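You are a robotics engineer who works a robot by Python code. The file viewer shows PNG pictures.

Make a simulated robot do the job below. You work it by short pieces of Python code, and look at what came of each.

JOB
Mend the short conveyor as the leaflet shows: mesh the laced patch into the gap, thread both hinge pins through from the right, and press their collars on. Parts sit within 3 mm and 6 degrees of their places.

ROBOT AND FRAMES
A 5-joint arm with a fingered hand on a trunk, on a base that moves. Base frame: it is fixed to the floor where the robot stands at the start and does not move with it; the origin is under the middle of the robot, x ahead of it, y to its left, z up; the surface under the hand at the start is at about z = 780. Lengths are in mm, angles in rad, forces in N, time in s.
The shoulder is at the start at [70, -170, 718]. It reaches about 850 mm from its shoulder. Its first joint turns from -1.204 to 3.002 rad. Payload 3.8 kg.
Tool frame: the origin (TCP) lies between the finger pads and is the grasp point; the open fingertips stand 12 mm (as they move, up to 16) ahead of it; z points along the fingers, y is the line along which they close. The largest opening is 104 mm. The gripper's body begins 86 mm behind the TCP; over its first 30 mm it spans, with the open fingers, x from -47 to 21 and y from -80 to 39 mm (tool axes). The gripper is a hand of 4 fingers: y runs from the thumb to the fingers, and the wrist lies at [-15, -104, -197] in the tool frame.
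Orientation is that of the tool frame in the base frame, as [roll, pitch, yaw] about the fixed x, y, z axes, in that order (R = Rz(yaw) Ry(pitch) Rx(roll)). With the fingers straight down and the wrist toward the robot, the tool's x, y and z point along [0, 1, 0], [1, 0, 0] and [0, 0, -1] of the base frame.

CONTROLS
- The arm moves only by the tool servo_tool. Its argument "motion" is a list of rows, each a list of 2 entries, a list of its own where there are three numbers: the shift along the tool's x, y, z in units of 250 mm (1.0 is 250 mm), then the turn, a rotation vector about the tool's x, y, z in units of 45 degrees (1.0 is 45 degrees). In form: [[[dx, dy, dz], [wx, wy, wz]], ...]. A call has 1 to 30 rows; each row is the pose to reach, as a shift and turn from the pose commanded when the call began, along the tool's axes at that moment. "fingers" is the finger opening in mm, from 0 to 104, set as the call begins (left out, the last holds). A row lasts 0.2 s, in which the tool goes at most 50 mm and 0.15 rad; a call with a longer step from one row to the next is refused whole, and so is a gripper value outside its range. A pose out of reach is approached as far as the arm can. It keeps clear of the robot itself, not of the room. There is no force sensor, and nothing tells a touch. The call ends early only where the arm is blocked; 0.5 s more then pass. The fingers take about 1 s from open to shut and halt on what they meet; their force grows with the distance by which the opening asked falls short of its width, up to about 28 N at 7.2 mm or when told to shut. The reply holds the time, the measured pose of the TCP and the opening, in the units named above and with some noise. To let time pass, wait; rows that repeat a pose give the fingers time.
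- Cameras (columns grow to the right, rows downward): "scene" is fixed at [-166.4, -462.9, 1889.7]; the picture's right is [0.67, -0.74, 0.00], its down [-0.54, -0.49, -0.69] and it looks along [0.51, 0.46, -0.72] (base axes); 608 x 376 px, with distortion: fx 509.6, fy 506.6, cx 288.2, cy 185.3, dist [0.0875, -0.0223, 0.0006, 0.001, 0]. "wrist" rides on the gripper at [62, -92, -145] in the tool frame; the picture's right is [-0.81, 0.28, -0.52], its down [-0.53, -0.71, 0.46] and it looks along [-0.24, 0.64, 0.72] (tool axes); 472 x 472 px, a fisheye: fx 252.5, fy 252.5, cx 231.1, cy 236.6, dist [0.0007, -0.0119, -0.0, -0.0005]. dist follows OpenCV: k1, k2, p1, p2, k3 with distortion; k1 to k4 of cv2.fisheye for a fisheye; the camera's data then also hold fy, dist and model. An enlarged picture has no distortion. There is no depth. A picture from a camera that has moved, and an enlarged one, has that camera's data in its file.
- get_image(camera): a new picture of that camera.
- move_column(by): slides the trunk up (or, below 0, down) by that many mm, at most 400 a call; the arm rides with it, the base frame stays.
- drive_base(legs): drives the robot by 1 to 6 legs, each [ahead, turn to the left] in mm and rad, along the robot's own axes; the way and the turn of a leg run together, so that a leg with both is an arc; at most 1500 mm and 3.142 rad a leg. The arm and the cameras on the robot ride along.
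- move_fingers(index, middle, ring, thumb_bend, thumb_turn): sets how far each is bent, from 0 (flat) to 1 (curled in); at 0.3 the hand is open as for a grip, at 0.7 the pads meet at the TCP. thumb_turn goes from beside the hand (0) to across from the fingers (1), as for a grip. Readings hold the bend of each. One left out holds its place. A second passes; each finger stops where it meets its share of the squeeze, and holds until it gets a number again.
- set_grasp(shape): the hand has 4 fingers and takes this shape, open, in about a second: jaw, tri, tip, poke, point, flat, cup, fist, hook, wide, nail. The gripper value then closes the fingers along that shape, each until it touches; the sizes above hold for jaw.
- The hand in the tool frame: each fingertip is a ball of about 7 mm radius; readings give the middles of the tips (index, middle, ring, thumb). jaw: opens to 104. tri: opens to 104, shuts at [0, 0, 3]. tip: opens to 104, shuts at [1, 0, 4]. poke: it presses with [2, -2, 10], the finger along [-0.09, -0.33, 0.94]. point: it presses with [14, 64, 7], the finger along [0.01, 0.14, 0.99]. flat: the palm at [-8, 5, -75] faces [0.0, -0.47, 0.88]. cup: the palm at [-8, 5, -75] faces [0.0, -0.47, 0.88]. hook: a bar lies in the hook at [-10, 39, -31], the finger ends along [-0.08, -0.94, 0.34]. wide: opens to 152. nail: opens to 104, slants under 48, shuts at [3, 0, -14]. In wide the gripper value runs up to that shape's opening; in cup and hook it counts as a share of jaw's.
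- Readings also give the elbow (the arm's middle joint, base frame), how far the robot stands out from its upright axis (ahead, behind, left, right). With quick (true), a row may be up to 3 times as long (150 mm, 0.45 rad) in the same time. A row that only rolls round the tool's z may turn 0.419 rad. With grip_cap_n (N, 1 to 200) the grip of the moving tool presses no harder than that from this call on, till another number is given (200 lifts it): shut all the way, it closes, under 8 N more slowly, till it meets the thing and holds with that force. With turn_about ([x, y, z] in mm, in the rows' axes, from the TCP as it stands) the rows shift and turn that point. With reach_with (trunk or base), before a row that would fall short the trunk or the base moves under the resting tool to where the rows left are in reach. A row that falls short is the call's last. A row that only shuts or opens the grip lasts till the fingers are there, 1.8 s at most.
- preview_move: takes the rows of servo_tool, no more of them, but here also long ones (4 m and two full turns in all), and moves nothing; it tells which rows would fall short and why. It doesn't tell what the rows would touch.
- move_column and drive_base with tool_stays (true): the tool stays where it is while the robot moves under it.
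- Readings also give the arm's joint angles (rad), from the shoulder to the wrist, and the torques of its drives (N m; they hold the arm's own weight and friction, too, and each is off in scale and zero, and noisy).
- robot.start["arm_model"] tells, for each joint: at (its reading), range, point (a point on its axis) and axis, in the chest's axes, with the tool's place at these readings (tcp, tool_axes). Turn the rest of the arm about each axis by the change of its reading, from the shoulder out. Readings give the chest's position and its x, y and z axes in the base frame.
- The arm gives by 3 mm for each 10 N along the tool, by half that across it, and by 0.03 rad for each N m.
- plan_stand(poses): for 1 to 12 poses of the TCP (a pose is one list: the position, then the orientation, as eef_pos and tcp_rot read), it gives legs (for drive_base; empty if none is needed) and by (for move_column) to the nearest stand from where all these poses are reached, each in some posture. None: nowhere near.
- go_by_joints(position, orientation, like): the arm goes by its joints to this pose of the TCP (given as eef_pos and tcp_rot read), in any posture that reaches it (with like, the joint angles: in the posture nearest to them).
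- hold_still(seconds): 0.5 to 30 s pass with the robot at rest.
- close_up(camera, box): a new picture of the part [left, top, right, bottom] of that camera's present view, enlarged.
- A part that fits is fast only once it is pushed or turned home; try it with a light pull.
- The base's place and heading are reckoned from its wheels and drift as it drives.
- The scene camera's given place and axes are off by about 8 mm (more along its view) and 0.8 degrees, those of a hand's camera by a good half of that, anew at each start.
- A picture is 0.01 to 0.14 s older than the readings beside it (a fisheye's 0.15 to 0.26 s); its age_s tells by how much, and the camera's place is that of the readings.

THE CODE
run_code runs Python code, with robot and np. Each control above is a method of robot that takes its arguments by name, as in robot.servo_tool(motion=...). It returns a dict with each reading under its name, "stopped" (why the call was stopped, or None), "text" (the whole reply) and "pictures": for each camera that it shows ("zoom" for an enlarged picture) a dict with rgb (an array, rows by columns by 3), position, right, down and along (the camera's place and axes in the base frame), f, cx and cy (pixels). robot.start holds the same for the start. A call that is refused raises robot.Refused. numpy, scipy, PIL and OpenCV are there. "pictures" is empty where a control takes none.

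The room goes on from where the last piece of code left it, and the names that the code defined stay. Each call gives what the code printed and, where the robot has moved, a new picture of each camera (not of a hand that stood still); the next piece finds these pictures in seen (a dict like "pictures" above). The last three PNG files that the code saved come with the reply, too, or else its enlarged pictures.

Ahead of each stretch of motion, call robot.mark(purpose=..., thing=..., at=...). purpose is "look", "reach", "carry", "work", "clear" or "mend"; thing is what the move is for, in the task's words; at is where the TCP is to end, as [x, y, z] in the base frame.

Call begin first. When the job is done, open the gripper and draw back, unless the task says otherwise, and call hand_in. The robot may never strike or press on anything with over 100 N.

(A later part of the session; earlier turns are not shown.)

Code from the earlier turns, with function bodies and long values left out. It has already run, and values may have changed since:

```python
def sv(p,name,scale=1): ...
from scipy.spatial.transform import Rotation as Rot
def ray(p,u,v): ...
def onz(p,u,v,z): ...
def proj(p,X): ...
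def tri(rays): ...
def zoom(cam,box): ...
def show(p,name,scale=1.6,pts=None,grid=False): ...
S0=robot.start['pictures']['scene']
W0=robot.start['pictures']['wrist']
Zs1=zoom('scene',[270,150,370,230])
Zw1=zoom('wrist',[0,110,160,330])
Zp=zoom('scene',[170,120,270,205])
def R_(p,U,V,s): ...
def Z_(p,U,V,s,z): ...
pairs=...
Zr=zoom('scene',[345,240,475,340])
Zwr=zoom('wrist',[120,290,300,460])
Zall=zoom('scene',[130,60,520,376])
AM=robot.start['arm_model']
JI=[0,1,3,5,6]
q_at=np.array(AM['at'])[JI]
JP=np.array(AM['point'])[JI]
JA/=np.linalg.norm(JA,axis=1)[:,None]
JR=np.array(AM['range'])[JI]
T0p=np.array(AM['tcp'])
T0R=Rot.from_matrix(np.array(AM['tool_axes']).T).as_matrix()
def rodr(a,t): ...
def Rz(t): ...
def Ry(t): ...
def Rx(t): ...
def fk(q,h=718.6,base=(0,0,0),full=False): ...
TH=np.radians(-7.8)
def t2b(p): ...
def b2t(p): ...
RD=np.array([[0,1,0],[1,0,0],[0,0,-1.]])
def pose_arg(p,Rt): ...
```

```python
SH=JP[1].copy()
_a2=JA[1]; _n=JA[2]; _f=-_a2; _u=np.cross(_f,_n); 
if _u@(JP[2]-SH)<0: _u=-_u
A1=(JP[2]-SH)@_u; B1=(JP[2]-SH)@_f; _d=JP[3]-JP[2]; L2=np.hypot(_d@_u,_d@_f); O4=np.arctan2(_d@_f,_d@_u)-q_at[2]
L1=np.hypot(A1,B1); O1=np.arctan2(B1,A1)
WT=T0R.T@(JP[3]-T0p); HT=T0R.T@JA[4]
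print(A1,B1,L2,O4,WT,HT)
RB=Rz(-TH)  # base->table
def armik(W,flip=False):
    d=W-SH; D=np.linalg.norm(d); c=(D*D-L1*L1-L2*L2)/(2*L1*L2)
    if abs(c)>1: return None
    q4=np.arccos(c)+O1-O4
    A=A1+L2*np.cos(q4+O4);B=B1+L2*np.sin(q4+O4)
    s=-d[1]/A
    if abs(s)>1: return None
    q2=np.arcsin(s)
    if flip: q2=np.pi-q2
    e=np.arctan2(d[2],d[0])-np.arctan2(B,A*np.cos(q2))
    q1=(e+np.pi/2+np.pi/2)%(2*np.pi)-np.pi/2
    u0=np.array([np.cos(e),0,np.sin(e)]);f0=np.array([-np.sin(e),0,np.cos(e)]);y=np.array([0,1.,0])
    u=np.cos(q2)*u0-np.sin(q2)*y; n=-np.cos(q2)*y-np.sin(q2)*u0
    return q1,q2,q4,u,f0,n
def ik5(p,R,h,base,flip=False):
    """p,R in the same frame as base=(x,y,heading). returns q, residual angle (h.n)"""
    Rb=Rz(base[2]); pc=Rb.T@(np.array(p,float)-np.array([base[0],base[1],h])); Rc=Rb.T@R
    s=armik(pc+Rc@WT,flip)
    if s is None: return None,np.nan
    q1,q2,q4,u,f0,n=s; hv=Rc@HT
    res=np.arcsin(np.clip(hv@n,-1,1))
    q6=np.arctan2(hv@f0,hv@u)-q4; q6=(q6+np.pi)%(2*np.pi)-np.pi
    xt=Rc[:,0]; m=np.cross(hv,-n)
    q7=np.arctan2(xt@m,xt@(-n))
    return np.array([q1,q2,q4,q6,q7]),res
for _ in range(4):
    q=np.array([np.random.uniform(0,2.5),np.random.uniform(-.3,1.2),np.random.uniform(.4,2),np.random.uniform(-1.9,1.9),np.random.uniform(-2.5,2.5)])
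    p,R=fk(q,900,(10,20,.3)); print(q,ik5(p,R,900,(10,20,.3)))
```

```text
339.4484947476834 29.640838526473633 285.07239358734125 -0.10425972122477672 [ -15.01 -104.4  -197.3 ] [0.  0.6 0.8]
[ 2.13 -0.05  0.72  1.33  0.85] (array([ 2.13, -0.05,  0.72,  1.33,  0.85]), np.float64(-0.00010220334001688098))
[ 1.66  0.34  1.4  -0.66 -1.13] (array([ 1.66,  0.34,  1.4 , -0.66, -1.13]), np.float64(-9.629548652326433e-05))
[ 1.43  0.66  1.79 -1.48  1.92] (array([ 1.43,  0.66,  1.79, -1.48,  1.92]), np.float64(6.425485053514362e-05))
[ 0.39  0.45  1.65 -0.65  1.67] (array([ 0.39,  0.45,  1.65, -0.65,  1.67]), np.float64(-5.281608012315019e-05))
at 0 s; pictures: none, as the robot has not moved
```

```python
def ony(p,u,v,y):
    o,d=ray(p,u,v); return o+d*(y-o[1])/d[1]
print('head',ony(S0,197,306,0),ony(S0,178,345,0),'col',ony(S0,65,355,0),ony(S0,80,323,80))
for n,uv in dict(leafTL=(438,10),leafTR=(689,53)).items(): pass
# leaflet top corners: along v
oo,dd=ray(S0,358,82); 
for z in (1000,1030,1060,1090): print(z,b2t(onz(S0,358,82,z)),b2t(onz(S0,268,27,z)))
print('leaf bottom',b2t(Z_(Zall,402,118,2,780)),b2t(Z_(Zall,583,257,2,780)))
print('legs',b2t(onz(S0,197,287,0)),b2t(onz(S0,186,275,0)))
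print('walltop',[b2t(onz(S0,608,88,z)) for z in (1150,1200,1250,1300)])
```

```text
head [  88.65    0.   1037.13] [ 30.71   0.   968.66] col [-130.72    0.   1184.04] [ -81.7    80.   1110.33]
1000 [ 877.97  365.75 1000.  ] [ 872.08  790.07 1000.  ]
1030 [ 844.92  337.2  1030.  ] [ 839.24  747.21 1030.  ]
1060 [ 811.88  308.64 1060.  ] [ 806.39  704.34 1060.  ]
1090 [ 778.83  280.08 1090.  ] [ 773.54  661.47 1090.  ]
leaf bottom [679.91 730.8  780.  ] [688.53 343.25 780.  ]
legs [368.53 689.74   0.  ] [365.15 772.3    0.  ]
walltop [array([1136.91, -178.52, 1150.  ]), array([1053.16, -198.98, 1200.  ]), array([ 969.42, -219.44, 1250.  ]), array([ 885.67, -239.9 , 1300.  ])]
at 0 s; pictures: none, as the robot has not moved
```

```python
def dbox(P,lo,hi):
    q=np.maximum(np.array(lo)-P,P-np.array(hi)); return np.linalg.norm(np.maximum(q,0),axis=1)+np.minimum(q.max(1),0)
LEAF=np.array([[685+160*t,780+250*t] for t in np.linspace(0,1,8)])
def denv(P):
    d=np.minimum(dbox(P,[308,-1500,735],[900,2000,780]),dbox(P,[898,-1500,0],[960,2000,1300]))
    d=np.minimum(d,dbox(P,[335,88,780],[820,305,866]))
    # leaflet wedge
    a=np.array([-250,160])/np.hypot(250,160)
    s=(P[:,0]-685)*a[0]+(P[:,2]-780)*a[1]
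    q=np.stack([s,P[:,2]-1035,343-P[:,1],P[:,1]-735],1)
    d=np.minimum(d,np.linalg.norm(np.maximum(q,0),axis=1)+np.minimum(q.max(1),0))
    return d
def armpts(q,h,base):
    p,R,pts,ax=fk(q,h,base,True)
    P=[];r=[]
    for t in np.linspace(0,1,6): P.append(pts[1]*(1-t)+pts[2]*t); r.append(62)
    for t in np.linspace(0.2,1,5): P.append(pts[2]*(1-t)+pts[3]*t); r.append(55-10*t)
    for c,rr in (([-15,-71,-153],42),([-12,-35,-105],38),([62,-92,-145],25)): P.append(p+R@np.array(c,float)); r.append(rr)
    Rb=Rz(base[2]);o=np.array([base[0],base[1],h])
    for c,rr in (([20,0,0],110),([20,100,0],90),([20,-100,0],90),([0,0,-150],110),([70,0,280],90),([-160,0,780-h],130)): P.append(o+Rb@np.array(c,float)); r.append(rr)
    return np.array(P),np.array(r)
def clear(q,h,base):
    P,r=armpts(q,h,base); return (denv(P)-r).min()
def margin(q): return np.minimum(q-JR[:,0],JR[:,1]-q).min()
from scipy.optimize import brentq
def solve_h(p,R,base,hs=np.arange(560,1481,20.)):
    out=[];prev=None
    for h in hs:
        q,r=ik5(p,R,h,base)
        if prev is not None and np.isfinite(r) and np.isfinite(prev[1]) and r*prev[1]<0:
            try:
                h0=brentq(lambda x:ik5(p,R,x,base)[1],prev[0],h,xtol=.05); q0,r0=ik5(p,R,h0,base)
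                if abs(r0)<2e-3: out.append((h0,q0))
            except Exception: pass
        prev=(h,r)
    return out
import time
t=time.time()
PP=np.array([437,509,815.]);PG=np.array([591,195,875.])
res=[]
for be in range(-30,151,15):
  for bu in range(-150,151,50):
    for bv in range(-100,801,50):
        b=(bu,bv,np.radians(be)); o=[]
        for p in (PP,PG):
            s=[(h,q) for h,q in solve_h(p,RD,b,np.arange(560,1400,40.)) if margin(q)>0.08 and clear(q,h,b)>10]
            o.append(s)
            if not s: break
        if len(o)==2 and o[1]: res.append((be,bu,bv,o))
print(time.time()-t,len(res))
for be,bu,bv,o in res[:80]: print(be,bu,bv,[(round(h),q) for h,q in o[0]],[(round(h),q) for h,q in o[1]])
```

```text
7.990956544876099 1
45 -100 550 [(1351, array([-0.39,  0.64,  1.83, -1.05,  1.15]))] [(1323, array([-1.03,  1.46,  1.03,  0.1 ,  2.12]))]
at 0 s; pictures: none, as the robot has not moved
```

```python
for name,p in (('pick',PP),('place',PG)):
  for be in (15,30,45,60,75,90,105):
    for bu in (-100,-20,60):
        L=[]
        for bv in range(-300,901,50):
            b=(bu,bv,np.radians(be))
            for h,q in solve_h(p,RD,b,np.arange(560,1481,20.)):
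                if margin(q)>0.05 and clear(q,h,b)>0: L.append((bv,round(h),round(margin(q),2)))
        if L: print(name,be,bu,[(a,b_,float(c)) for a,b_,c in L])
```

```text
pick 15 -100 [(600, 1228, 0.51)]
pick 15 -20 [(650, 1373, 0.64), (900, 1280, 0.22)]
pick 15 60 [(650, 1257, 0.14), (700, 1394, 0.64), (750, 1222, 0.12), (800, 1293, 0.29), (850, 1333, 0.3), (900, 1352, 0.29)]
pick 30 -100 [(550, 1276, 0.53), (600, 1382, 0.81), (850, 1310, 0.23), (900, 1320, 0.25)]
pick 30 -20 [(550, 1178, 0.06), (600, 1279, 0.31), (650, 1338, 0.51), (700, 1381, 0.58), (750, 1355, 0.41), (800, 1396, 0.44), (850, 1407, 0.42), (900, 1406, 0.39)]
pick 45 -100 [(450, 1225, 0.38), (500, 1302, 0.54), (550, 1351, 0.68), (600, 1382, 0.67), (650, 1397, 0.58), (800, 1461, 0.58), (850, 1445, 0.52), (900, 1426, 0.48)]
pick 45 -20 [(500, 1207, 0.07), (550, 1251, 0.17)]
pick 60 -100 [(350, 1238, 0.36), (400, 1297, 0.55), (450, 1332, 0.61), (500, 1346, 0.53), (550, 1324, 0.26)]
pick 60 -20 [(400, 1195, 0.08), (450, 1240, 0.14), (500, 1251, 0.14)]
pick 75 -100 [(200, 1231, 0.28), (250, 1297, 0.48), (300, 1338, 0.64), (350, 1362, 0.71), (400, 1371, 0.54), (450, 1360, 0.34)]
pick 75 -20 [(300, 1240, 0.2), (350, 1273, 0.29), (400, 1285, 0.28), (450, 1272, 0.06)]
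pick 90 -100 [(50, 1267, 0.45), (100, 1336, 0.62), (150, 1379, 0.73), (200, 1408, 0.82), (250, 1424, 0.81), (300, 1428, 0.66), (350, 1420, 0.48), (400, 1392, 0.24)]
pick 90 -20 [(100, 1239, 0.17), (150, 1295, 0.32), (200, 1328, 0.43), (250, 1346, 0.51), (300, 1351, 0.49), (350, 1341, 0.29)]
pick 90 60 [(300, 1246, 0.11)]
pick 105 -100 [(-100, 997, 0.12), (-100, 1225, 0.63), (-50, 1335, 0.59), (0, 1398, 0.54), (100, 1474, 0.57), (350, 1444, 0.28)]
pick 105 -20 [(-100, 1186, 0.29), (-50, 1311, 0.54), (0, 1372, 0.66), (50, 1410, 0.73), (100, 1434, 0.78), (150, 1446, 0.81), (200, 1447, 0.69), (250, 1436, 0.51), (300, 1411, 0.31)]
pick 105 60 [(0, 1284, 0.22), (50, 1328, 0.31), (100, 1353, 0.36), (150, 1365, 0.4), (200, 1364, 0.42), (250, 1352, 0.42), (300, 1327, 0.21)]
place 15 -20 [(300, 1445, 0.57)]
place 15 60 [(300, 1364, 0.59), (800, 823, 0.19)]
place 30 -100 [(200, 1375, 0.71), (650, 829, 0.28), (700, 900, 0.24)]
place 30 -20 [(200, 1309, 0.62), (250, 1448, 0.75), (700, 808, 0.06), (750, 868, 0.25)]
place 30 60 [(200, 1211, 0.19), (250, 1362, 0.58), (300, 1461, 0.82), (500, 1360, 0.22), (600, 1386, 0.26), (650, 1382, 0.26), (700, 1364, 0.26), (750, 1332, 0.25), (800, 1275, 0.23)]
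place 45 -100 [(50, 1190, 0.36), (100, 1360, 0.85), (150, 1454, 0.85), (550, 1323, 0.13), (600, 1306, 0.14), (650, 876, 0.24), (650, 1270, 0.15)]
place 45 -20 [(100, 1291, 0.49), (150, 1389, 0.84), (200, 1459, 0.91), (450, 1382, 0.19), (500, 1399, 0.24), (550, 1403, 0.27), (600, 1394, 0.28), (650, 1370, 0.27), (700, 1326, 0.26), (750, 1240, 0.19)]
place 45 60 [(150, 1304, 0.4), (200, 1371, 0.55), (250, 1413, 0.67), (300, 1437, 0.61), (350, 1384, 0.3), (350, 1426, 0.45), (650, 1455, 0.44), (700, 1412, 0.4)]
place 60 -100 [(-50, 1285, 0.6), (0, 1387, 0.9), (50, 1454, 0.95), (400, 1384, 0.12), (450, 1394, 0.19), (500, 1391, 0.24), (550, 1371, 0.25)]
place 60 -20 [(-50, 1192, 0.16), (0, 1325, 0.55), (50, 1395, 0.78), (100, 1443, 0.98), (150, 1477, 0.91), (300, 1391, 0.12), (550, 1472, 0.42)]
place 60 60 [(0, 1215, 0.06), (50, 1311, 0.4), (100, 1363, 0.53), (150, 1391, 0.58), (200, 1398, 0.45)]
place 75 -100 [(-200, 1106, 0.27), (-200, 1198, 0.47), (-150, 1354, 0.85), (-100, 1426, 0.78), (-50, 1476, 0.64), (300, 1422, 0.14), (350, 1454, 0.31), (400, 1461, 0.4)]
place 75 -20 [(-150, 1312, 0.51), (-100, 1388, 0.72), (-50, 1438, 0.88), (0, 1472, 1.0), (200, 1478, 0.43)]
place 75 60 [(-100, 1305, 0.31), (-50, 1364, 0.5), (0, 1400, 0.65), (50, 1420, 0.65), (100, 1424, 0.48), (150, 1403, 0.22)]
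place 90 -100 [(-300, 1085, 0.4), (-300, 1237, 0.64), (-250, 960, 0.12)]
place 90 -20 [(-300, 1295, 0.61), (-250, 1392, 0.84), (-200, 1450, 0.8), (150, 1451, 0.11)]
place 90 60 [(-300, 1220, 0.21), (-250, 1344, 0.48), (-200, 1405, 0.62), (-150, 1444, 0.73), (-100, 1468, 0.82), (50, 1469, 0.4), (100, 1430, 0.12)]
place 105 -100 [(-300, 933, 0.23), (-250, 878, 0.09)]
place 105 60 [(-300, 1472, 0.58)]
at 0 s; pictures: none, as the robot has not moved
```

```python
def Rpitch(t): return Ry(-t)@RD   # t>0: fingers point forward (+u)
def solve_par(pf,Rf,h,base,ts,flip=False):
    out=[];prev=None
    for t in ts:
        q,r=ik5(pf(t),Rf(t),h,base,flip)
        if prev is not None and np.isfinite(r) and np.isfinite(prev[1]) and r*prev[1]<=0:
            try:
                t0=brentq(lambda x:ik5(pf(x),Rf(x),h,base,flip)[1],prev[0],t,xtol=1e-5); q0,r0=ik5(pf(t0),Rf(t0),h,base,flip)
                if abs(r0)<2e-3: out.append((t0,q0))
            except Exception: pass
        prev=(t,r)
    return out
print(Rpitch(.3)[:,2])
def stroke(u,z,vs,h,b,lim=(-40,50)):
    o=[]
    for v in vs:
        s=[(t,q) for t,q in solve_par(lambda t:np.array([u,v,z]),Rpitch,h,b,np.radians(np.arange(lim[0],lim[1]+1,5.))) if margin(q)>0.05 and clear(q,h,b)>0]
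        if not s: return None
        o.append(s[0])
    return o
for u in (531,651):
  for be in range(-45,106,15):
    L=[]
    for h in range(700,1481,40):
        o=stroke(u,860,(-100,-30,40,90),h,(-10,0,np.radians(be)))
        if o: L.append((h,[round(np.degrees(t)) for t,q in o],round(float(min(margin(q) for t,q in o)),2)))
    if L: print(u,be,L)
```

```text
[ 0.3   0.   -0.96]
531 30 [(1260, [12, 3, -14, -26], 0.07), (1300, [9, 0, -16, -27], 0.19), (1340, [6, -3, -17, -27], 0.32), (1380, [4, -5, -18, -28], 0.45), (1420, [1, -7, -19, -28], 0.48), (1460, [0, -9, -21, -29], 0.47)]
531 45 [(1300, [5, 6, 1, -6], 0.29), (1340, [4, 3, -2, -8], 0.46), (1380, [2, 1, -4, -10], 0.56), (1420, [1, -2, -7, -12], 0.64), (1460, [-1, -4, -9, -14], 0.69)]
531 60 [(1420, [-4, -1, -2, -4], 0.25), (1460, [-4, -3, -4, -6], 0.39)]
531 75 [(1460, [-10, -6, -3, -3], 0.1)]
651 30 [(1140, [28, 19, -2, -18], 0.09), (1180, [25, 16, -3, -18], 0.19), (1220, [22, 13, -5, -18], 0.29), (1260, [19, 10, -6, -19], 0.4), (1300, [16, 7, -8, -20], 0.51), (1340, [13, 4, -10, -21], 0.56), (1380, [11, 2, -11, -22], 0.55)]
651 45 [(1260, [16, 16, 11, 5], 0.52), (1300, [14, 13, 8, 2], 0.67), (1340, [12, 11, 5, 0], 0.77), (1380, [10, 8, 3, -3], 0.82), (1420, [9, 6, 0, -5], 0.79), (1460, [7, 3, -2, -7], 0.76)]
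651 60 [(1380, [6, 8, 8, 6], 0.34), (1420, [5, 6, 5, 3], 0.52), (1460, [5, 5, 3, 1], 0.68)]
651 75 [(1420, [-2, 3, 6, 7], 0.13), (1460, [0, 3, 4, 5], 0.35)]
651 90 [(1460, [-5, -2, 3, 5], 0.19)]
at 0 s; pictures: none, as the robot has not moved
```

```python
VIEWS={}
def rd(r): return {k:r[k] for k in r if k not in('pictures','text')}
def Rof(r): return Rot.from_euler('xyz',r['tcp_rot']).as_matrix()
def zat(cam,full,Xt,half):
    """zoom round a table-frame point; half = half box in px of the full view"""
    u,v=proj(full,t2b(Xt))[0]
    a=1.0 if cam=='wrist' else 0.62
    W_,H_=(472,472) if cam=='wrist' else (608,376)
    l,t=max(0,min(u-half,W_-2*half)),max(0,min(v-half*a,H_-2*half*a))
    return zoom(cam,[l,t,l+2*half,t+2*half*a])
def getw():
    r=robot.get_image(camera='wrist'); return r
r=getw(); print(r.keys()); print(r['text'])
W=r['pictures']['wrist']
VIEWS['w0']=dict(r=rd(robot.start),full=W,z=[zat('wrist',W,X,h) for X,h in (([507,150,864],60),([670,200,864],55),([570,-30,805],50),([570,-220,805],50))])
for i,z in enumerate(VIEWS['w0']['z'][:2]): show(z,'ab'[i]+'.png',2)
robot.mark(purpose='reach',thing='laced patch',at=[float(x) for x in t2b([437,509,900])])
r1=robot.move_column(by=400); print(r1['text'])
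```

```text
dict_keys(['stopped', 'text', 'taken', 'pictures'])
taken
time_s: 5.1
eef_pos: [590.1, -102.2, 1380.9]
tcp_rot: [3.141, 0.001, 1.571]
finger_gap: 103.5
shape: jaw
bend: [0.3, 0.3, 0.3, 0.3, 0.97]
fingertips: [[6.2, 58.1, 3.2], [-11.1, 59.4, 3.8], [-28.5, 59.0, 0.5], [0.4, -59.1, 1.9]]
joint angles: [2.222, -0.086, 0.0, 0.408, 0.0, -1.986, 0.084]
joint torques: [16.42, 2.28, 0.03, 4.64, 0.0, 0.61, 0.04]
elbow: [321.4, -141.8, 1344.9]
trunk travel left (down, up): [-570.0, 370.0]
robot x, y, heading: [-1.3, 2.4, -0.005]
stands out: [665.0, 272.0, 309.0, 309.0]
chest position: [-0.4, -1.1, 1116.5]
chest axes: [[1.0, 0.0, -0.0002], [0.0, 1.0, 0.0002], [0.0002, -0.0002, 1.0]]
at 5 s; pictures: scene, wrist, a.png, b.png
```

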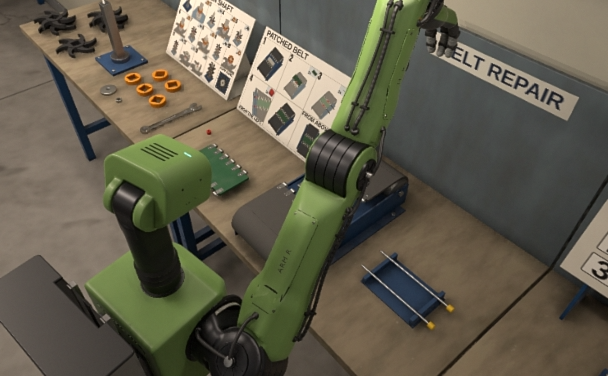

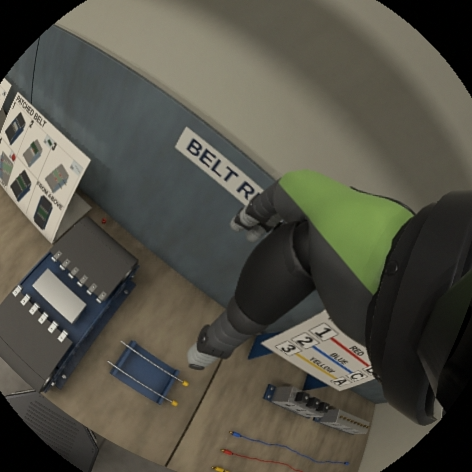

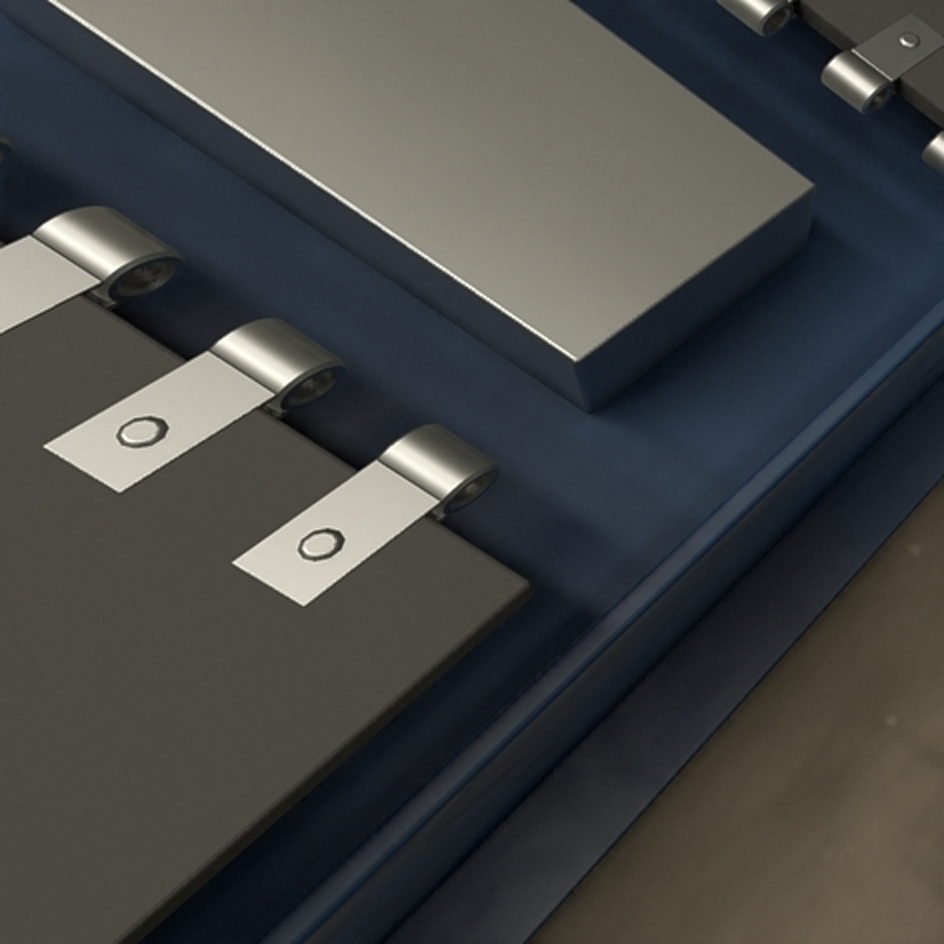

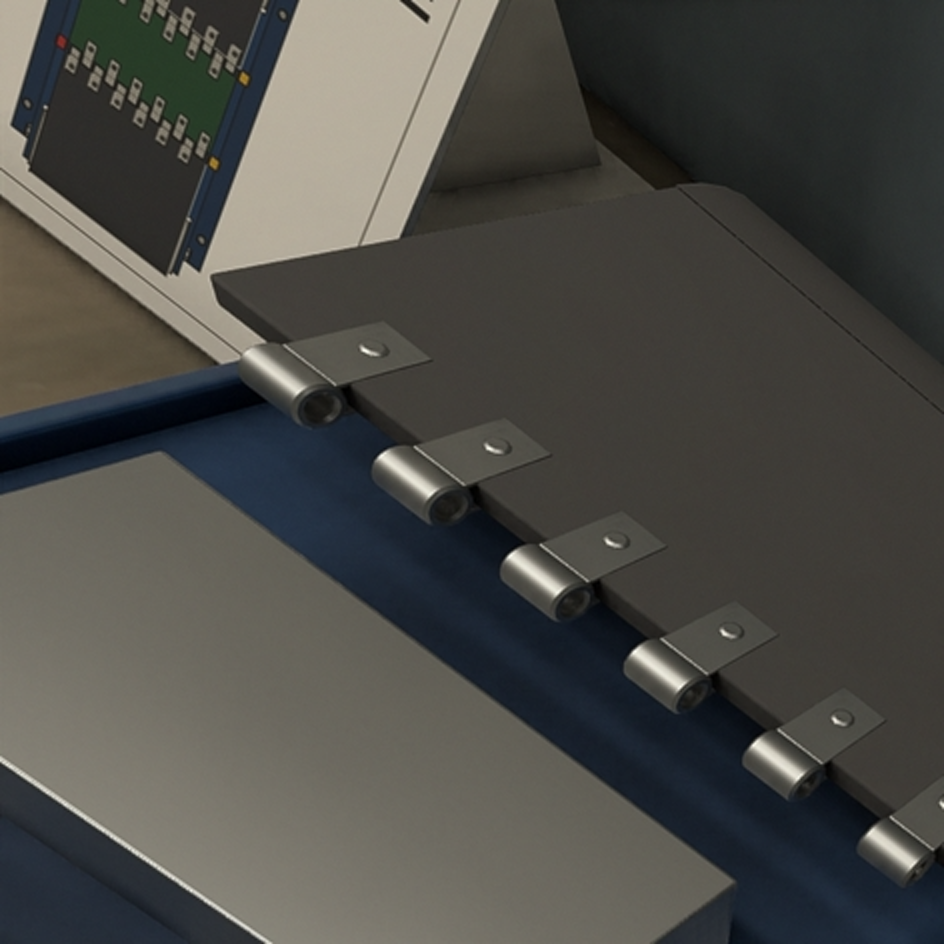

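```python
W=getw()['pictures']['wrist']
VIEWS['w1']=dict(r=rd(r1),full=W,z=[zat('wrist',W,X,h) for X,h in (([591,195,864],55),([840,256,790],45),([570,-125,805],55))])
for i,z in enumerate(VIEWS['w1']['z']): show(z,'abc'[i]+'.png',2)
for k in ('w0','w1'):
    for z in [VIEWS[k]['full']]+VIEWS[k]['z']: print(k,z['position'],z['along'].tolist(),z['f'])
```

```text
w0 [ 496.9  -40.2 1125.2] [0.6455, -0.2424, -0.7242] 252.5
w0 [ 496.9  -40.2 1125.2] [0.6455, -0.2424, -0.7242] 483.6
w0 [ 496.9  -40.2 1125.2] [0.6455, -0.2424, -0.7242] 545.0
w0 [ 496.9  -40.2 1125.2] [0.6455, -0.2424, -0.7242] 822.8
w0 [ 496.9  -40.2 1125.2] [0.6455, -0.2424, -0.7242] 623.7
w1 [ 497.3  -41.3 1525. ] [0.6448, -0.2432, -0.7247] 252.5
w1 [ 497.3  -41.3 1525. ] [0.6448, -0.2432, -0.7247] 495.0
w1 [ 497.3  -41.3 1525. ] [0.6448, -0.2432, -0.7247] 923.4
w1 [ 497.3  -41.3 1525. ] [0.6448, -0.2432, -0.7247] 596.6
at 5 s; pictures: a.png, b.png, c.png
```

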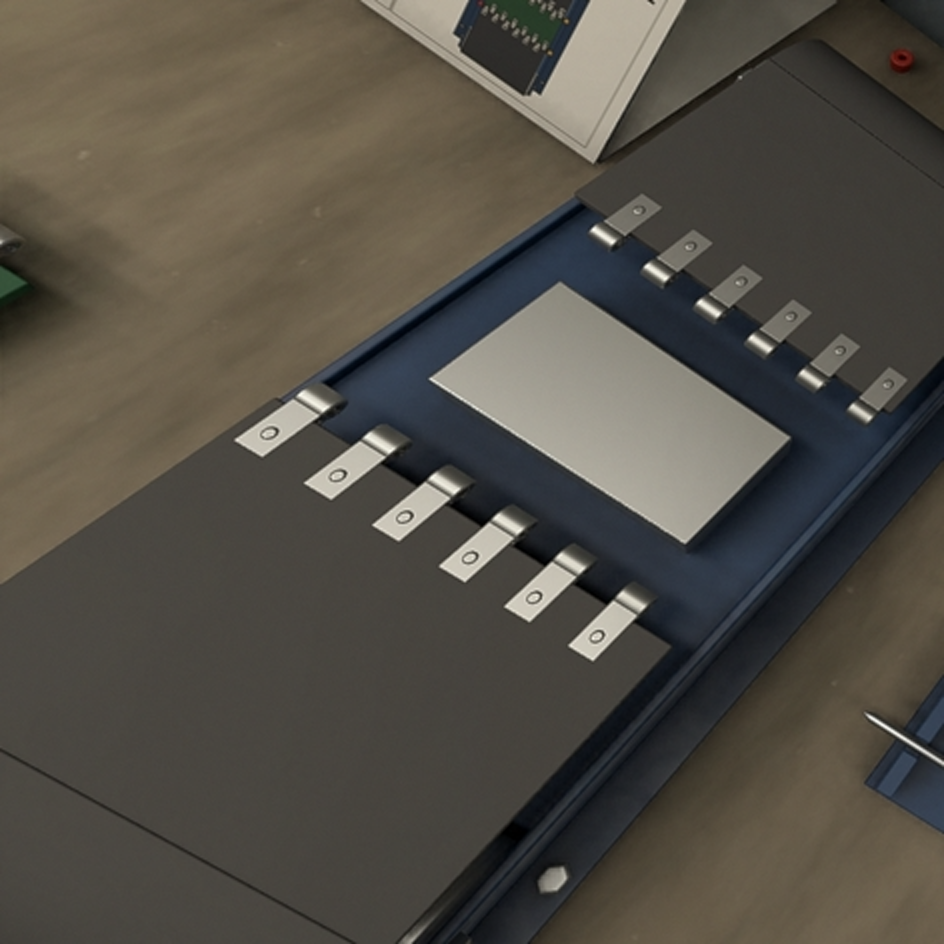

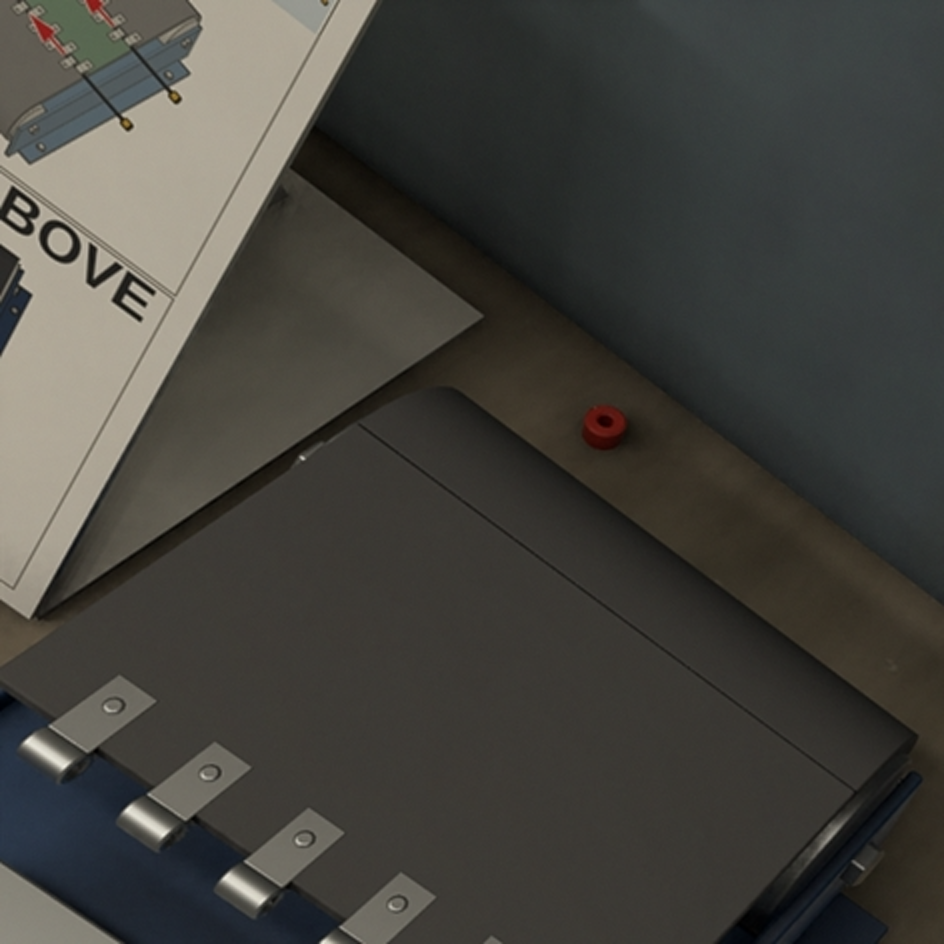

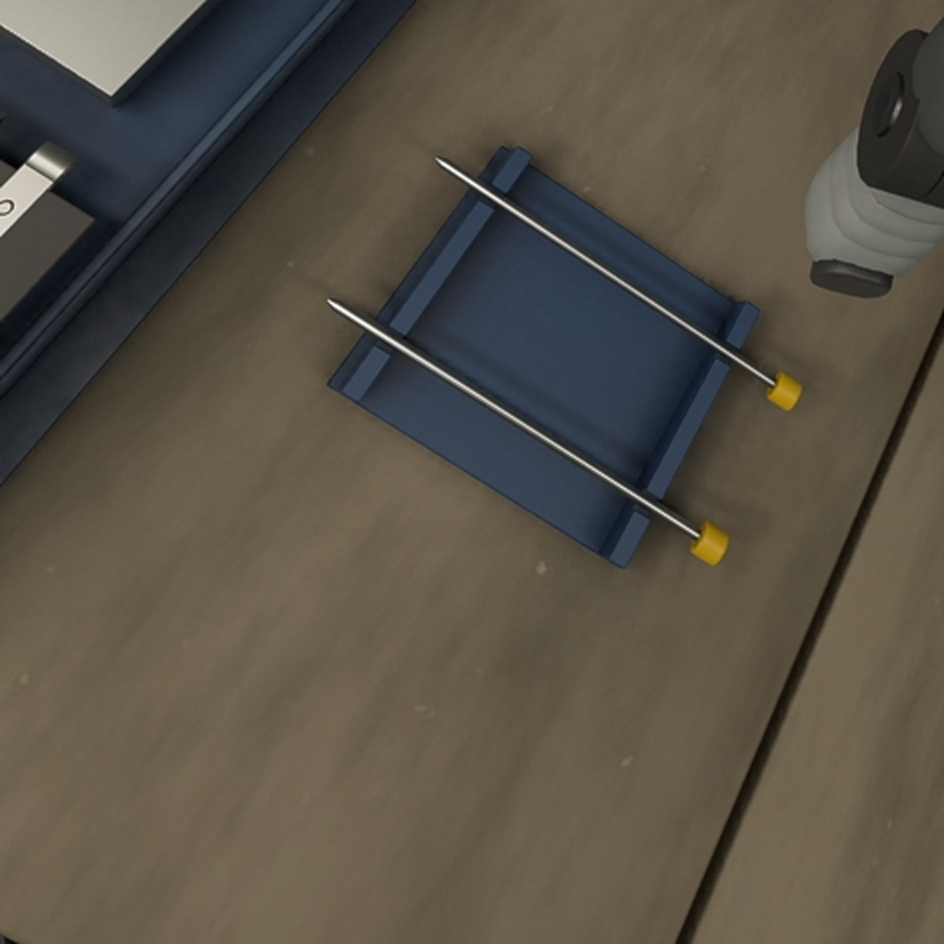

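```python
from scipy.optimize import least_squares
from scipy.sparse import lil_matrix
OBS=[]   # (view, landmark, unit ray in camera axes, sigma rad)
CAMS={}  # view -> dict(p,R(cols right,down,along),kind,stand)
def camR(p):
    M=np.stack([p['right'],p['down'],p['along']],1).astype(float); U,_,Vt=np.linalg.svd(M); return U@Vt
def regview(k,p,kind,stand=0): CAMS[k]=dict(p=np.array(p['position'],float),R=camR(p),kind=kind,stand=stand)
def addobs(k,p,d,s=2,sig=1.5):
    for name,(U,V) in d.items():
        u=(U+.5)/s-.5;v=(V+.5)/s-.5
        x=np.array([(u-p['cx'])/p['f'],(v-p['cy'])/p['f'],1.]); n=np.linalg.norm(x)
        OBS.append((k,name,x/n,max(sig/s/p['f']/n**1.5,2.5e-4)))
regview('s',S0,'scene');regview('w0',W0,'wrist');regview('w1',VIEWS['w1']['full'],'wrist')
addobs('s',Zs1,dict(n1=(236,347),n2=(307,408),n3=(379,471),n4=(454,536),n5=(530,602),n6=(609,670),f1=(669,134),f2=(741,191),f3=(816,248),f4=(893,307),sLN=(400,328),sLF=(560,229),sRN=(725,599),nR=(707,714),nL=(243,310),fL=(581,103)))
addobs('s',Zs1,dict(col2=(1113,35)),sig=4)
addobs('s',Zr,dict(tipF=(389,82),headF=(907,514),headN=(765,644),speck=(513,621),rackpost=(850,380)),sig=2.5)
addobs('w0',Zw1,dict(n4=(97,607),n5=(226,688),n6=(347,764),f6=(811,475),sLN=(77,336)))
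addobs('w0',Zwr,dict(tipF=(348,91),tipN=(224,267),headF=(761,388),headN=(716,591),speck=(508,632),rackpost=(706,279)),sig=2.5)
z=VIEWS['w0']['z']
addobs('w0',z[0],dict(n5=(142,431),n6=(321,544),nR=(530,582),sRN=(578,361),sRF=(816,187)))
addobs('w0',z[1],dict(f1=(375,349),f2=(498,446),f3=(617,540),f4=(732,631),f5=(843,718),fL=(211,274),sLF=(162,452),sRF=(737,884),seamFL=(677,185)))
z=VIEWS['w1']['z']
addobs('w1',z[0],dict(n1=(269,433),n2=(337,475),n3=(404,517),n4=(470,557),n5=(534,597),n6=(597,636),f1=(640,210),f2=(691,246),f3=(742,282),f4=(792,317),f5=(840,351),f6=(889,384),sLN=(430,379),sLF=(561,282),sRF=(791,438),sRN=(685,543),nR=(672,647),nL=(276,398),fL=(576,194)))
addobs('w1',z[1],dict(col2=(604,421),f1=(114,705),f2=(210,773),f3=(304,839),f4=(397,903),seamFL=(358,423)))
addobs('w1',z[2],dict(tipF=(436,158),tipN=(328,299),headF=(784,391),headN=(709,543),speck=(541,568),rackpost=(745,302)),sig=2.5)
STANDS={0:np.array([0,0.])}
def rv(w): return Rot.from_rotvec(w).as_matrix()
CAL={}
def campose(k,x):
    c=CAMS[k];p=c['p'];R=c['R']
    if c['kind']=='scene': e=x['scene']; return p+R@e[:3],R@rv(e[3:])
    e=x['he']; p=p+R@e[:3]; R=R@rv(e[3:])
    e=x.get('v_'+k,np.zeros(6)); p=p+e[:3]; R=rv(e[3:])@R
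    if c['stand']:
        e=x.get('b%d'%c['stand'],np.zeros(3)); o=np.array([*STANDS[c['stand']],0]); p=o+Rz(e[2])@(p-o)+np.array([e[0],e[1],0]); R=Rz(e[2])@R
    return p,R
def BA(verbose=True,extra=None):
    global CAL,LM
    names=sorted({o[1] for o in OBS}); names=[n for n in names if len({o[0] for o in OBS if o[1]==n})>1]
    obs=[o for o in OBS if o[1] in names]
    blocks={'scene':np.array([6,6,12,.01,.01,.01]),'he':np.array([3,3,5,.006,.006,.006])}
    for k,c in CAMS.items():
        if c['kind']=='wrist': blocks['v_'+k]=np.array([.7,.7,.7,.0015,.0015,.0015])
        if c['stand']: blocks['b%d'%c['stand']]=np.array([10,10,.02])
    x0={k:CAL.get(k,np.zeros(len(s))) for k,s in blocks.items()}
    L0={}
    for n in names:
        rs=[]
        for k,m,d,s in obs:
            if m==n: p,R=campose(k,x0); rs.append((p,R@d))
        L0[n]=tri(rs)[0]
    keys=list(blocks); off=np.cumsum([0]+[len(blocks[k]) for k in keys]); sc=np.concatenate([blocks[k] for k in keys])
    vi=[o[0] for o in obs]; li=np.array([names.index(o[1]) for o in obs]); D=np.array([o[2] for o in obs]); SG=np.array([o[3] for o in obs])
    vk=list(CAMS); vii=np.array([vk.index(v) for v in vi])
    def unpack(v):
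        w=v[:off[-1]]*sc
        return {k:w[off[i]:off[i+1]] for i,k in enumerate(keys)},v[off[-1]:].reshape(-1,3)
    def f(v):
        x,L=unpack(v); ps=[campose(k,x) for k in vk]; P=np.array([a for a,b in ps])[vii]; R=np.array([b for a,b in ps])[vii]
        c=np.einsum('nij,ni->nj',R,L[li]-P); c/=np.linalg.norm(c,axis=1)[:,None]
        r=[((c-D)/SG[:,None]).ravel(),v[:off[-1]]]
        if extra: r.append(extra(x,dict(zip(names,L))))
        return np.concatenate(r)
    v0=np.concatenate([np.concatenate([x0[k] for k in keys])/sc,np.array([L0[n] for n in names]).ravel()])
    s=least_squares(f,v0,loss='soft_l1',f_scale=2.0,max_nfev=40)
    CAL,L=unpack(s.x); LM={n:b2t(l) for n,l in zip(names,L)}
    e=np.linalg.norm(s.fun[:3*len(obs)].reshape(-1,3),axis=1)
    if verbose:
        print('rms',np.sqrt((e**2).mean()),'worst',[(obs[i][0],obs[i][1],round(e[i],1)) for i in np.argsort(-e)[:5]])
        for k in keys:
            v=CAL[k]; print(k,v[:3] if len(v)==6 else v[:2],np.degrees(v[3:] if len(v)==6 else v[2:]))
    return s
s=BA()
for n,l in LM.items(): print(n,l)
def fixp(p,k):
    q=dict(p); P,R=campose(k,CAL); q['position']=P;q['right'],q['down'],q['along']=R.T; return q
z=fixp(VIEWS['w1']['z'][1],'w1')
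zt=LM['speck'][2]
print('wall',b2t(Z_(z,320,132,2,zt)),b2t(Z_(z,943,600,2,zt)),'stand',b2t(Z_(z,483,316,2,zt+3)),'seamR',b2t(Z_(z,855,791,2,LM['fL'][2])),'col2',b2t(Z_(z,604,421,2,zt+12)))
```

```text
rms 0.5030523572986866 worst [('s', 'col2', np.float64(2.8)), ('w1', 'nR', np.float64(1.2)), ('s', 'sRN', np.float64(1.2)), ('w0', 'sRN', np.float64(0.9)), ('w1', 'f4', np.float64(0.8))]
scene [ 5.85 -3.18  5.41] [ 0.33 -0.1   0.85]
he [-0.93  0.96 -2.41] [ 0.07 -0.    0.13]
v_w0 [ 0.08 -0.2  -0.09] [ 0.01 -0.01 -0.02]
v_w1 [-0.16  0.22  0.07] [-0.    0.    0.02]
col2 [875.81 263.71 793.17]
f1 [661.5  255.41 887.49]
f2 [660.95 223.27 887.64]
f3 [660.53 191.17 887.8 ]
f4 [660.52 159.33 887.33]
f5 [659.76 126.99 888.21]
f6 [660.68  95.31 885.33]
fL [650.12 281.99 888.22]
headF [ 604.2  -234.79  799.18]
headN [ 534.29 -234.18  799.03]
n1 [505.17 272.73 887.86]
n2 [505.03 240.9  887.71]
n3 [504.57 208.82 887.73]
n4 [504.47 176.92 887.37]
n5 [504.18 144.94 887.24]
n6 [503.89 112.79 887.3 ]
nL [516.39 283.19 887.67]
nR [514.75  85.39 885.04]
rackpost [ 628.82 -192.32  800.71]
sLF [614.32 252.48 879.72]
sLN [551.59 253.27 879.04]
sRF [613.46 113.92 878.16]
sRN [550.55 114.59 879.31]
seamFL [772.98 281.68 887.96]
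speck [ 494.6  -171.14  773.81]
tipF [606.34 -11.68 799.15]
tipN [536.75 -11.24 794.06]
wall [913.44 432.95 773.81] [913.7  120.13 773.81] stand [889.31 332.56 776.81] seamR [771.05  82.5  888.22] col2 [879.31 266.37 785.81]
at 5 s; pictures: none, as the robot has not moved
```

```python
TH=np.radians(-8.26); s=BA(False)
prv=dict(pf1=(524,243),pf2=(573,289),pf3=(625,335),pf4=(678,383),pf5=(732,431),pf6=(786,481),pn1=(349,370),pn2=(399,418),pn3=(450,467),pn4=(502,518),pn5=(556,569),pn6=(611,622))
addobs('s',Zp,prv); addobs('s',Zp,dict(col1=(508,96)),sig=2.5)
z=fixp(Zp,'s')
for zz in (790,805,820):
    P=np.array([b2t(Z_(z,*uv,2,zz)) for uv in prv.values()])
    print(zz,np.linalg.norm(P[0]-P[5])/5,np.linalg.norm(P[6]-P[11])/5,P.mean(0),P[:6].mean(0)-P[6:].mean(0),np.degrees(np.arctan2(-(P[0]-P[5]+P[6]-P[11])[0],(P[0]-P[5]+P[6]-P[11])[1])))
for uv in [(283,345),(530,215),(861,513),(606,659)]: print(b2t(Z_(z,*uv,2,805)))
print('col1',b2t(Z_(z,508,96,2,790)))
z=fixp(Zs1,'s');P=np.array([b2t(Z_(z,*uv,2,887.5)) for uv in [(236,347),(609,670)]]);print(np.linalg.norm(P[0]-P[1])/5)
z=fixp(VIEWS['w1']['z'][0],'w1'); print('patch corner',[b2t(Z_(z,28,283,2,zz)) for zz in (795,805,815)])
print(tri([R_(z,28,283,2),R_(fixp(Zp,'s'),861,513,2)]))
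```

```text
790 32.57203067537621 32.62068655191264 [460.32 545.75 790.  ] [85.12 15.84  0.  ] -0.0983611255741059
805 32.127049835353986 32.175041002556625 [452.8  531.72 805.  ] [83.96 15.62  0.  ] -0.0983611255741094
820 31.682068995331804 31.729395453200556 [445.29 517.69 820.  ] [82.8  15.41  0.  ] -0.09836112557411299
[400.05 630.49 805.  ]
[505.39 631.18 805.  ]
[504.7 430.1 805. ]
[400.   430.57 805.  ]
col1 [545.69 708.89 790.  ]
32.06638279382343
patch corner [array([504.12, 436.09, 795.  ]), array([504.  , 430.55, 805.  ]), array([503.88, 425.01, 815.  ])]
(array([560.63, 352.82, 805.93]), [0.32417234236591186, 0.32417234236606624])
at 5 s; pictures: none, as the robot has not moved
```

```python
def denv(P):
    d=np.minimum(dbox(P,[315,-1500,735],[913,2000,779]),dbox(P,[912,-1500,0],[960,2000,1300]))
    d=np.minimum(d,dbox(P,[345,85,780],[820,292,889]))
    a=np.array([-250,160])/np.hypot(250,160)
    s=(P[:,0]-690)*a[0]+(P[:,2]-780)*a[1]
    q=np.stack([s,P[:,2]-1040,338-P[:,1],P[:,1]-750],1)
    d=np.minimum(d,np.linalg.norm(np.maximum(q,0),axis=1)+np.minimum(q.max(1),0))
    return d
print({k:LM[k] for k in ('n1','n6','f1','f5','nL','fL','nR','col2')})
RG=Rz(np.radians(4.3))@RD
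PP=np.array([452.3,530.6+13.5,798.5]);PG=np.array([581,189+13.5,889.])
for name,p in (('pick',PP),('place',PG)):
  for bu in (-30,0):
    L=[]
    for be in range(30,126,5):
        b=(bu,0,np.radians(be))
        for h,q in solve_h(p,RG,b,np.arange(900,1489,14.)):
            if margin(q)>0.05 and clear(q,h,b)>0: L.append((be,round(h),round(float(margin(q)),2),round(clear(q,h,b))))
    print(name,bu,L)
```

```text
{'n1': array([502.96, 276.77, 887.86]), 'n6': array([502.97, 116.84, 887.3 ]), 'f1': array([659.43, 260.71, 887.49]), 'f5': array([658.72, 132.28, 888.21]), 'nL': array([514.1 , 287.33, 887.67]), 'fL': array([647.83, 287.2 , 888.22]), 'nR': array([514.05,  89.52, 885.04]), 'col2': array([873.67, 270.73, 793.17])}
pick -30 [(100, 1264, 0.52, 72), (105, 1341, 0.77, 87), (110, 1390, 0.6, 87)]
pick 0 [(100, 1229, 0.35, 32), (105, 1322, 0.63, 87), (110, 1382, 0.8, 87), (115, 1421, 0.49, 87)]
place -30 [(55, 1269, 0.38, 67), (60, 1357, 0.64, 67), (65, 1415, 0.82, 67), (70, 1458, 0.96, 67)]
place 0 [(55, 1217, 0.17, 60), (60, 1323, 0.48, 67), (65, 1385, 0.67, 67), (70, 1430, 0.82, 67), (75, 1465, 0.92, 67)]
at 5 s; pictures: none, as the robot has not moved
```

```python
W=getw()['pictures']['wrist']
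show(W,'a.png',2.2,pts=[[x,y,250] for x in (-272,0,272) for y in (-309,0,309)]+[t2b([370,-280,z]) for z in (0,300,700)])
show(zoom('scene',[300,200,608,376]),'b.png',1.6)
```

```text
at 5 s; pictures: a.png, b.png
```

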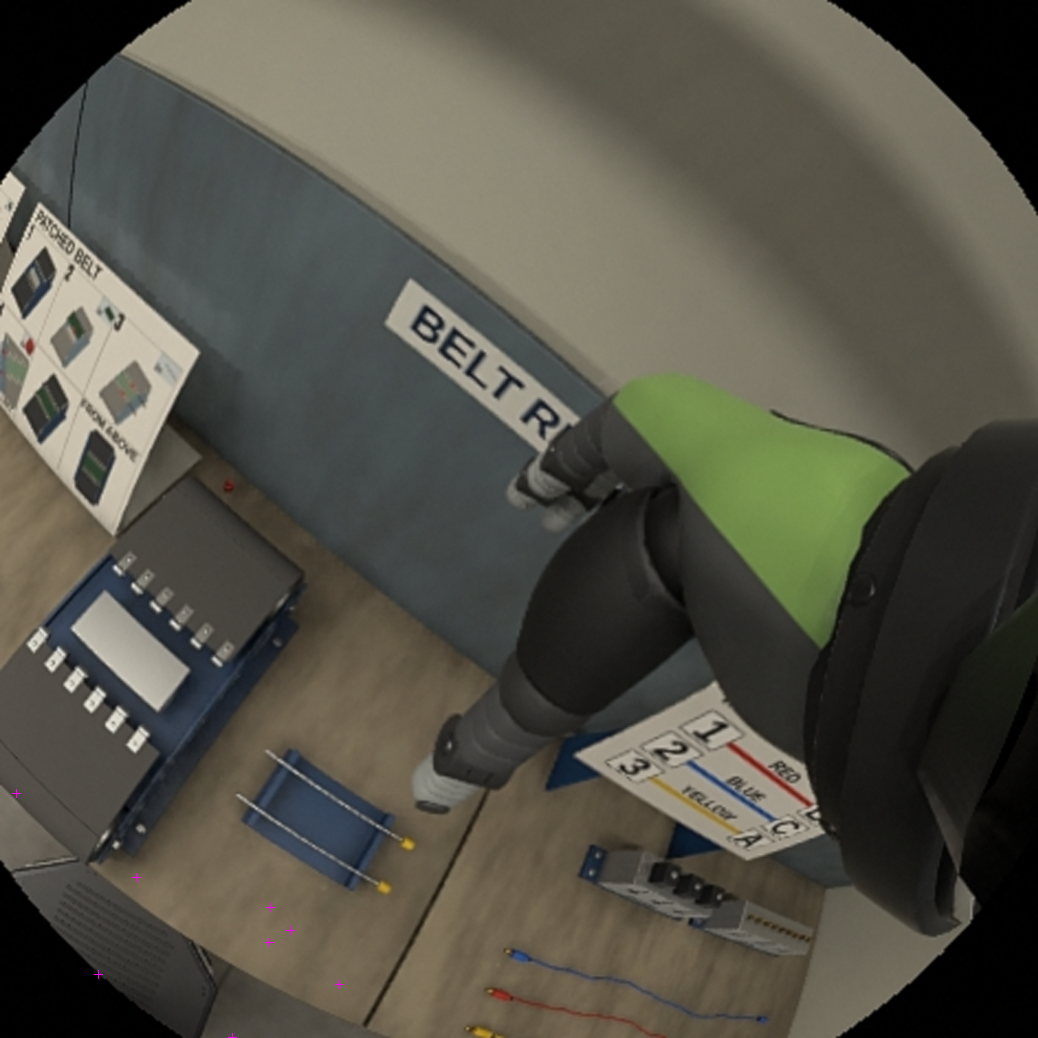

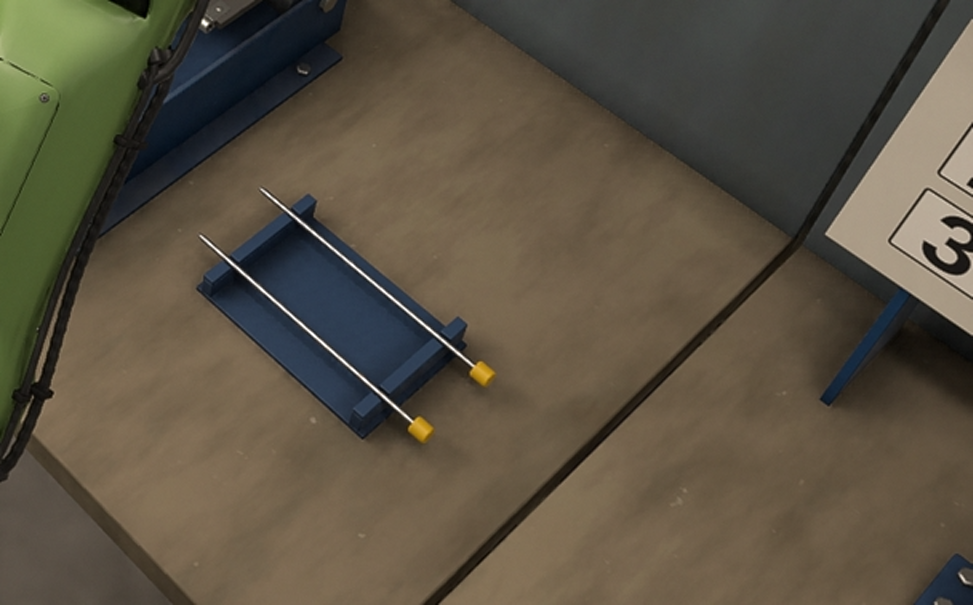

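```python
Zr2=zoom('scene',[350,240,470,340]); show(Zr2,'a.png',2)
def state(r):
    global CUR
    CUR=r
    b=r['robot x, y, heading']; bt=b2t([b[0],b[1],0])
    return dict(p=b2t(r['eef_pos']),R=Rz(-TH)@Rof(r),base=(bt[0],bt[1],b[2]-TH),h=r['chest position'][2],q=np.array(r['joint angles'])[JI])
r=robot.move_column(by=244)
r=robot.drive_base(legs=[[0,float(np.radians(108)+TH+0.005)]]); print(r['text'])
st=state(r); print(st, fk(st['q'],st['h'],st['base']))
```

```text
time_s: 14.3
eef_pos: [586.1, 121.1, 1625.1]
tcp_rot: [3.141, 0.0, 1.948]
finger_gap: 103.5
shape: jaw
bend: [0.3, 0.3, 0.3, 0.3, 0.97]
fingertips: [[6.2, 58.1, 3.2], [-11.1, 59.4, 3.8], [-28.5, 59.0, 0.5], [0.4, -59.1, 1.9]]
joint angles: [2.217, -0.084, 0.0, 0.419, 0.0, -1.99, 0.084]
joint torques: [16.62, 1.75, -0.26, 4.88, -0.01, 0.55, 0.02]
elbow: [352.2, -12.4, 1589.0]
trunk travel left (down, up): [-814.0, 126.0]
robot x, y, heading: [-0.9, 0.0, 0.378]
stands out: [666.0, 272.0, 309.0, 309.0]
chest position: [-0.5, 0.2, 1363.1]
chest axes: [[0.9294, 0.3692, -0.0001], [-0.3692, 0.9294, 0.0001], [0.0001, -0.0001, 1.0]]
stopped in leg 1: the robot was blocked (the scanner: something stands in an arm's way); the commanded pose is now the measured one
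{'p': array([ 562.62,  204.05, 1625.1 ]), 'R': array([[-0.5 ,  0.87,  0.  ],
       [ 0.87,  0.5 ,  0.  ],
       [ 0.  ,  0.  , -1.  ]]), 'base': (np.float64(-0.8906636948035357), np.float64(-0.12929881190062867), np.float64(0.5221641962147316)), 'h': 1363.1, 'q': array([ 2.22, -0.08,  0.42, -1.99,  0.08])} (array([ 561.27,  204.18, 1626.39]), array([[-0.5 ,  0.87,  0.  ],
       [ 0.87,  0.5 ,  0.  ],
       [-0.  ,  0.  , -1.  ]]))
at 14 s; pictures: scene, wrist, a.png
```

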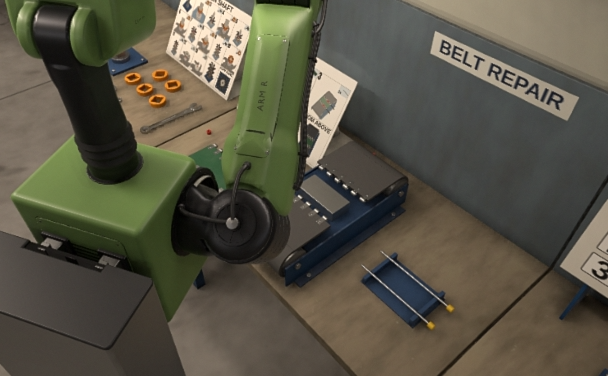

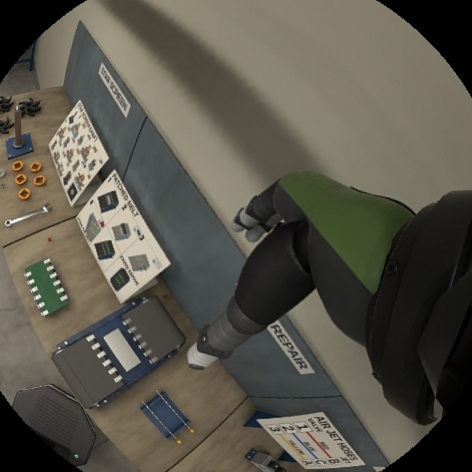

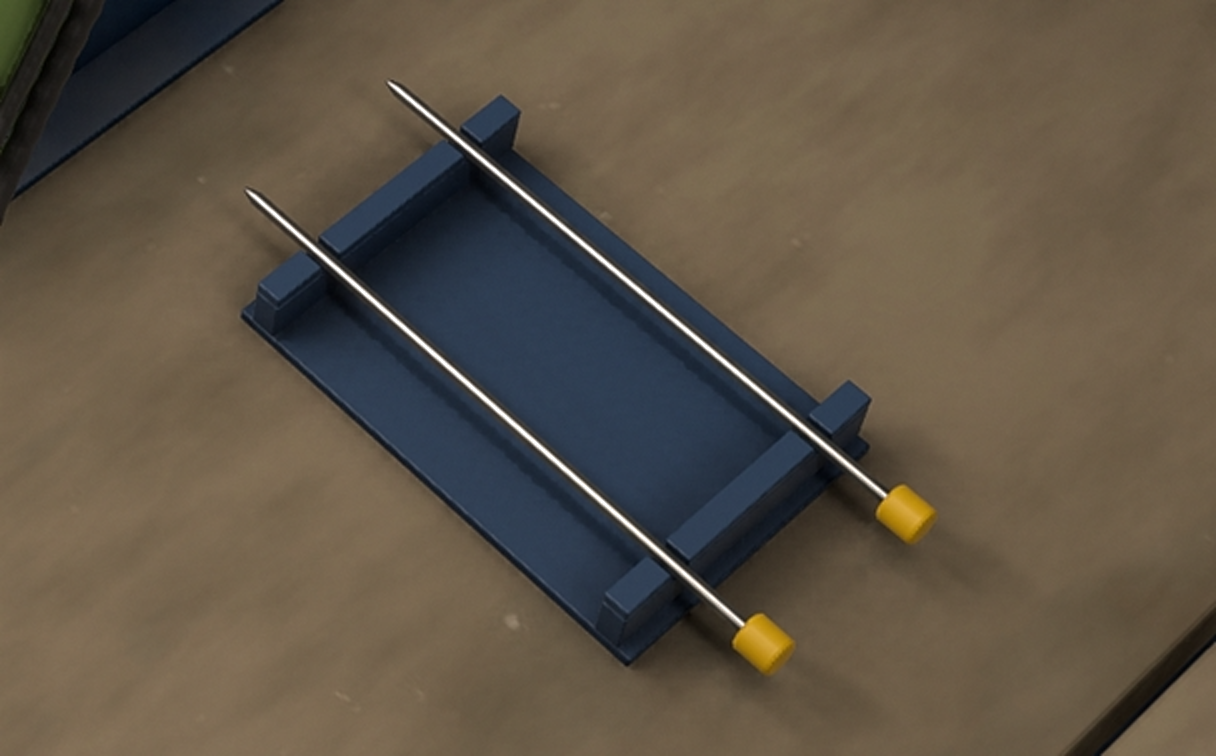

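```python
addobs('s',Zr2,dict(tipN=(246,189)),sig=2.5)
W=getw()['pictures']['wrist']
VIEWS['w2']=dict(r=rd(r),full=W,z=[zat('wrist',W,X,h) for X,h in (([581,189,887],42),([470,590,800],45),([830,256,790],40),([570,-125,805],42))])
for i,z in enumerate(VIEWS['w2']['z'][:3]): show(z,'abc'[i]+'.png',2)
```

```text
at 14 s; pictures: a.png, b.png, c.png
```

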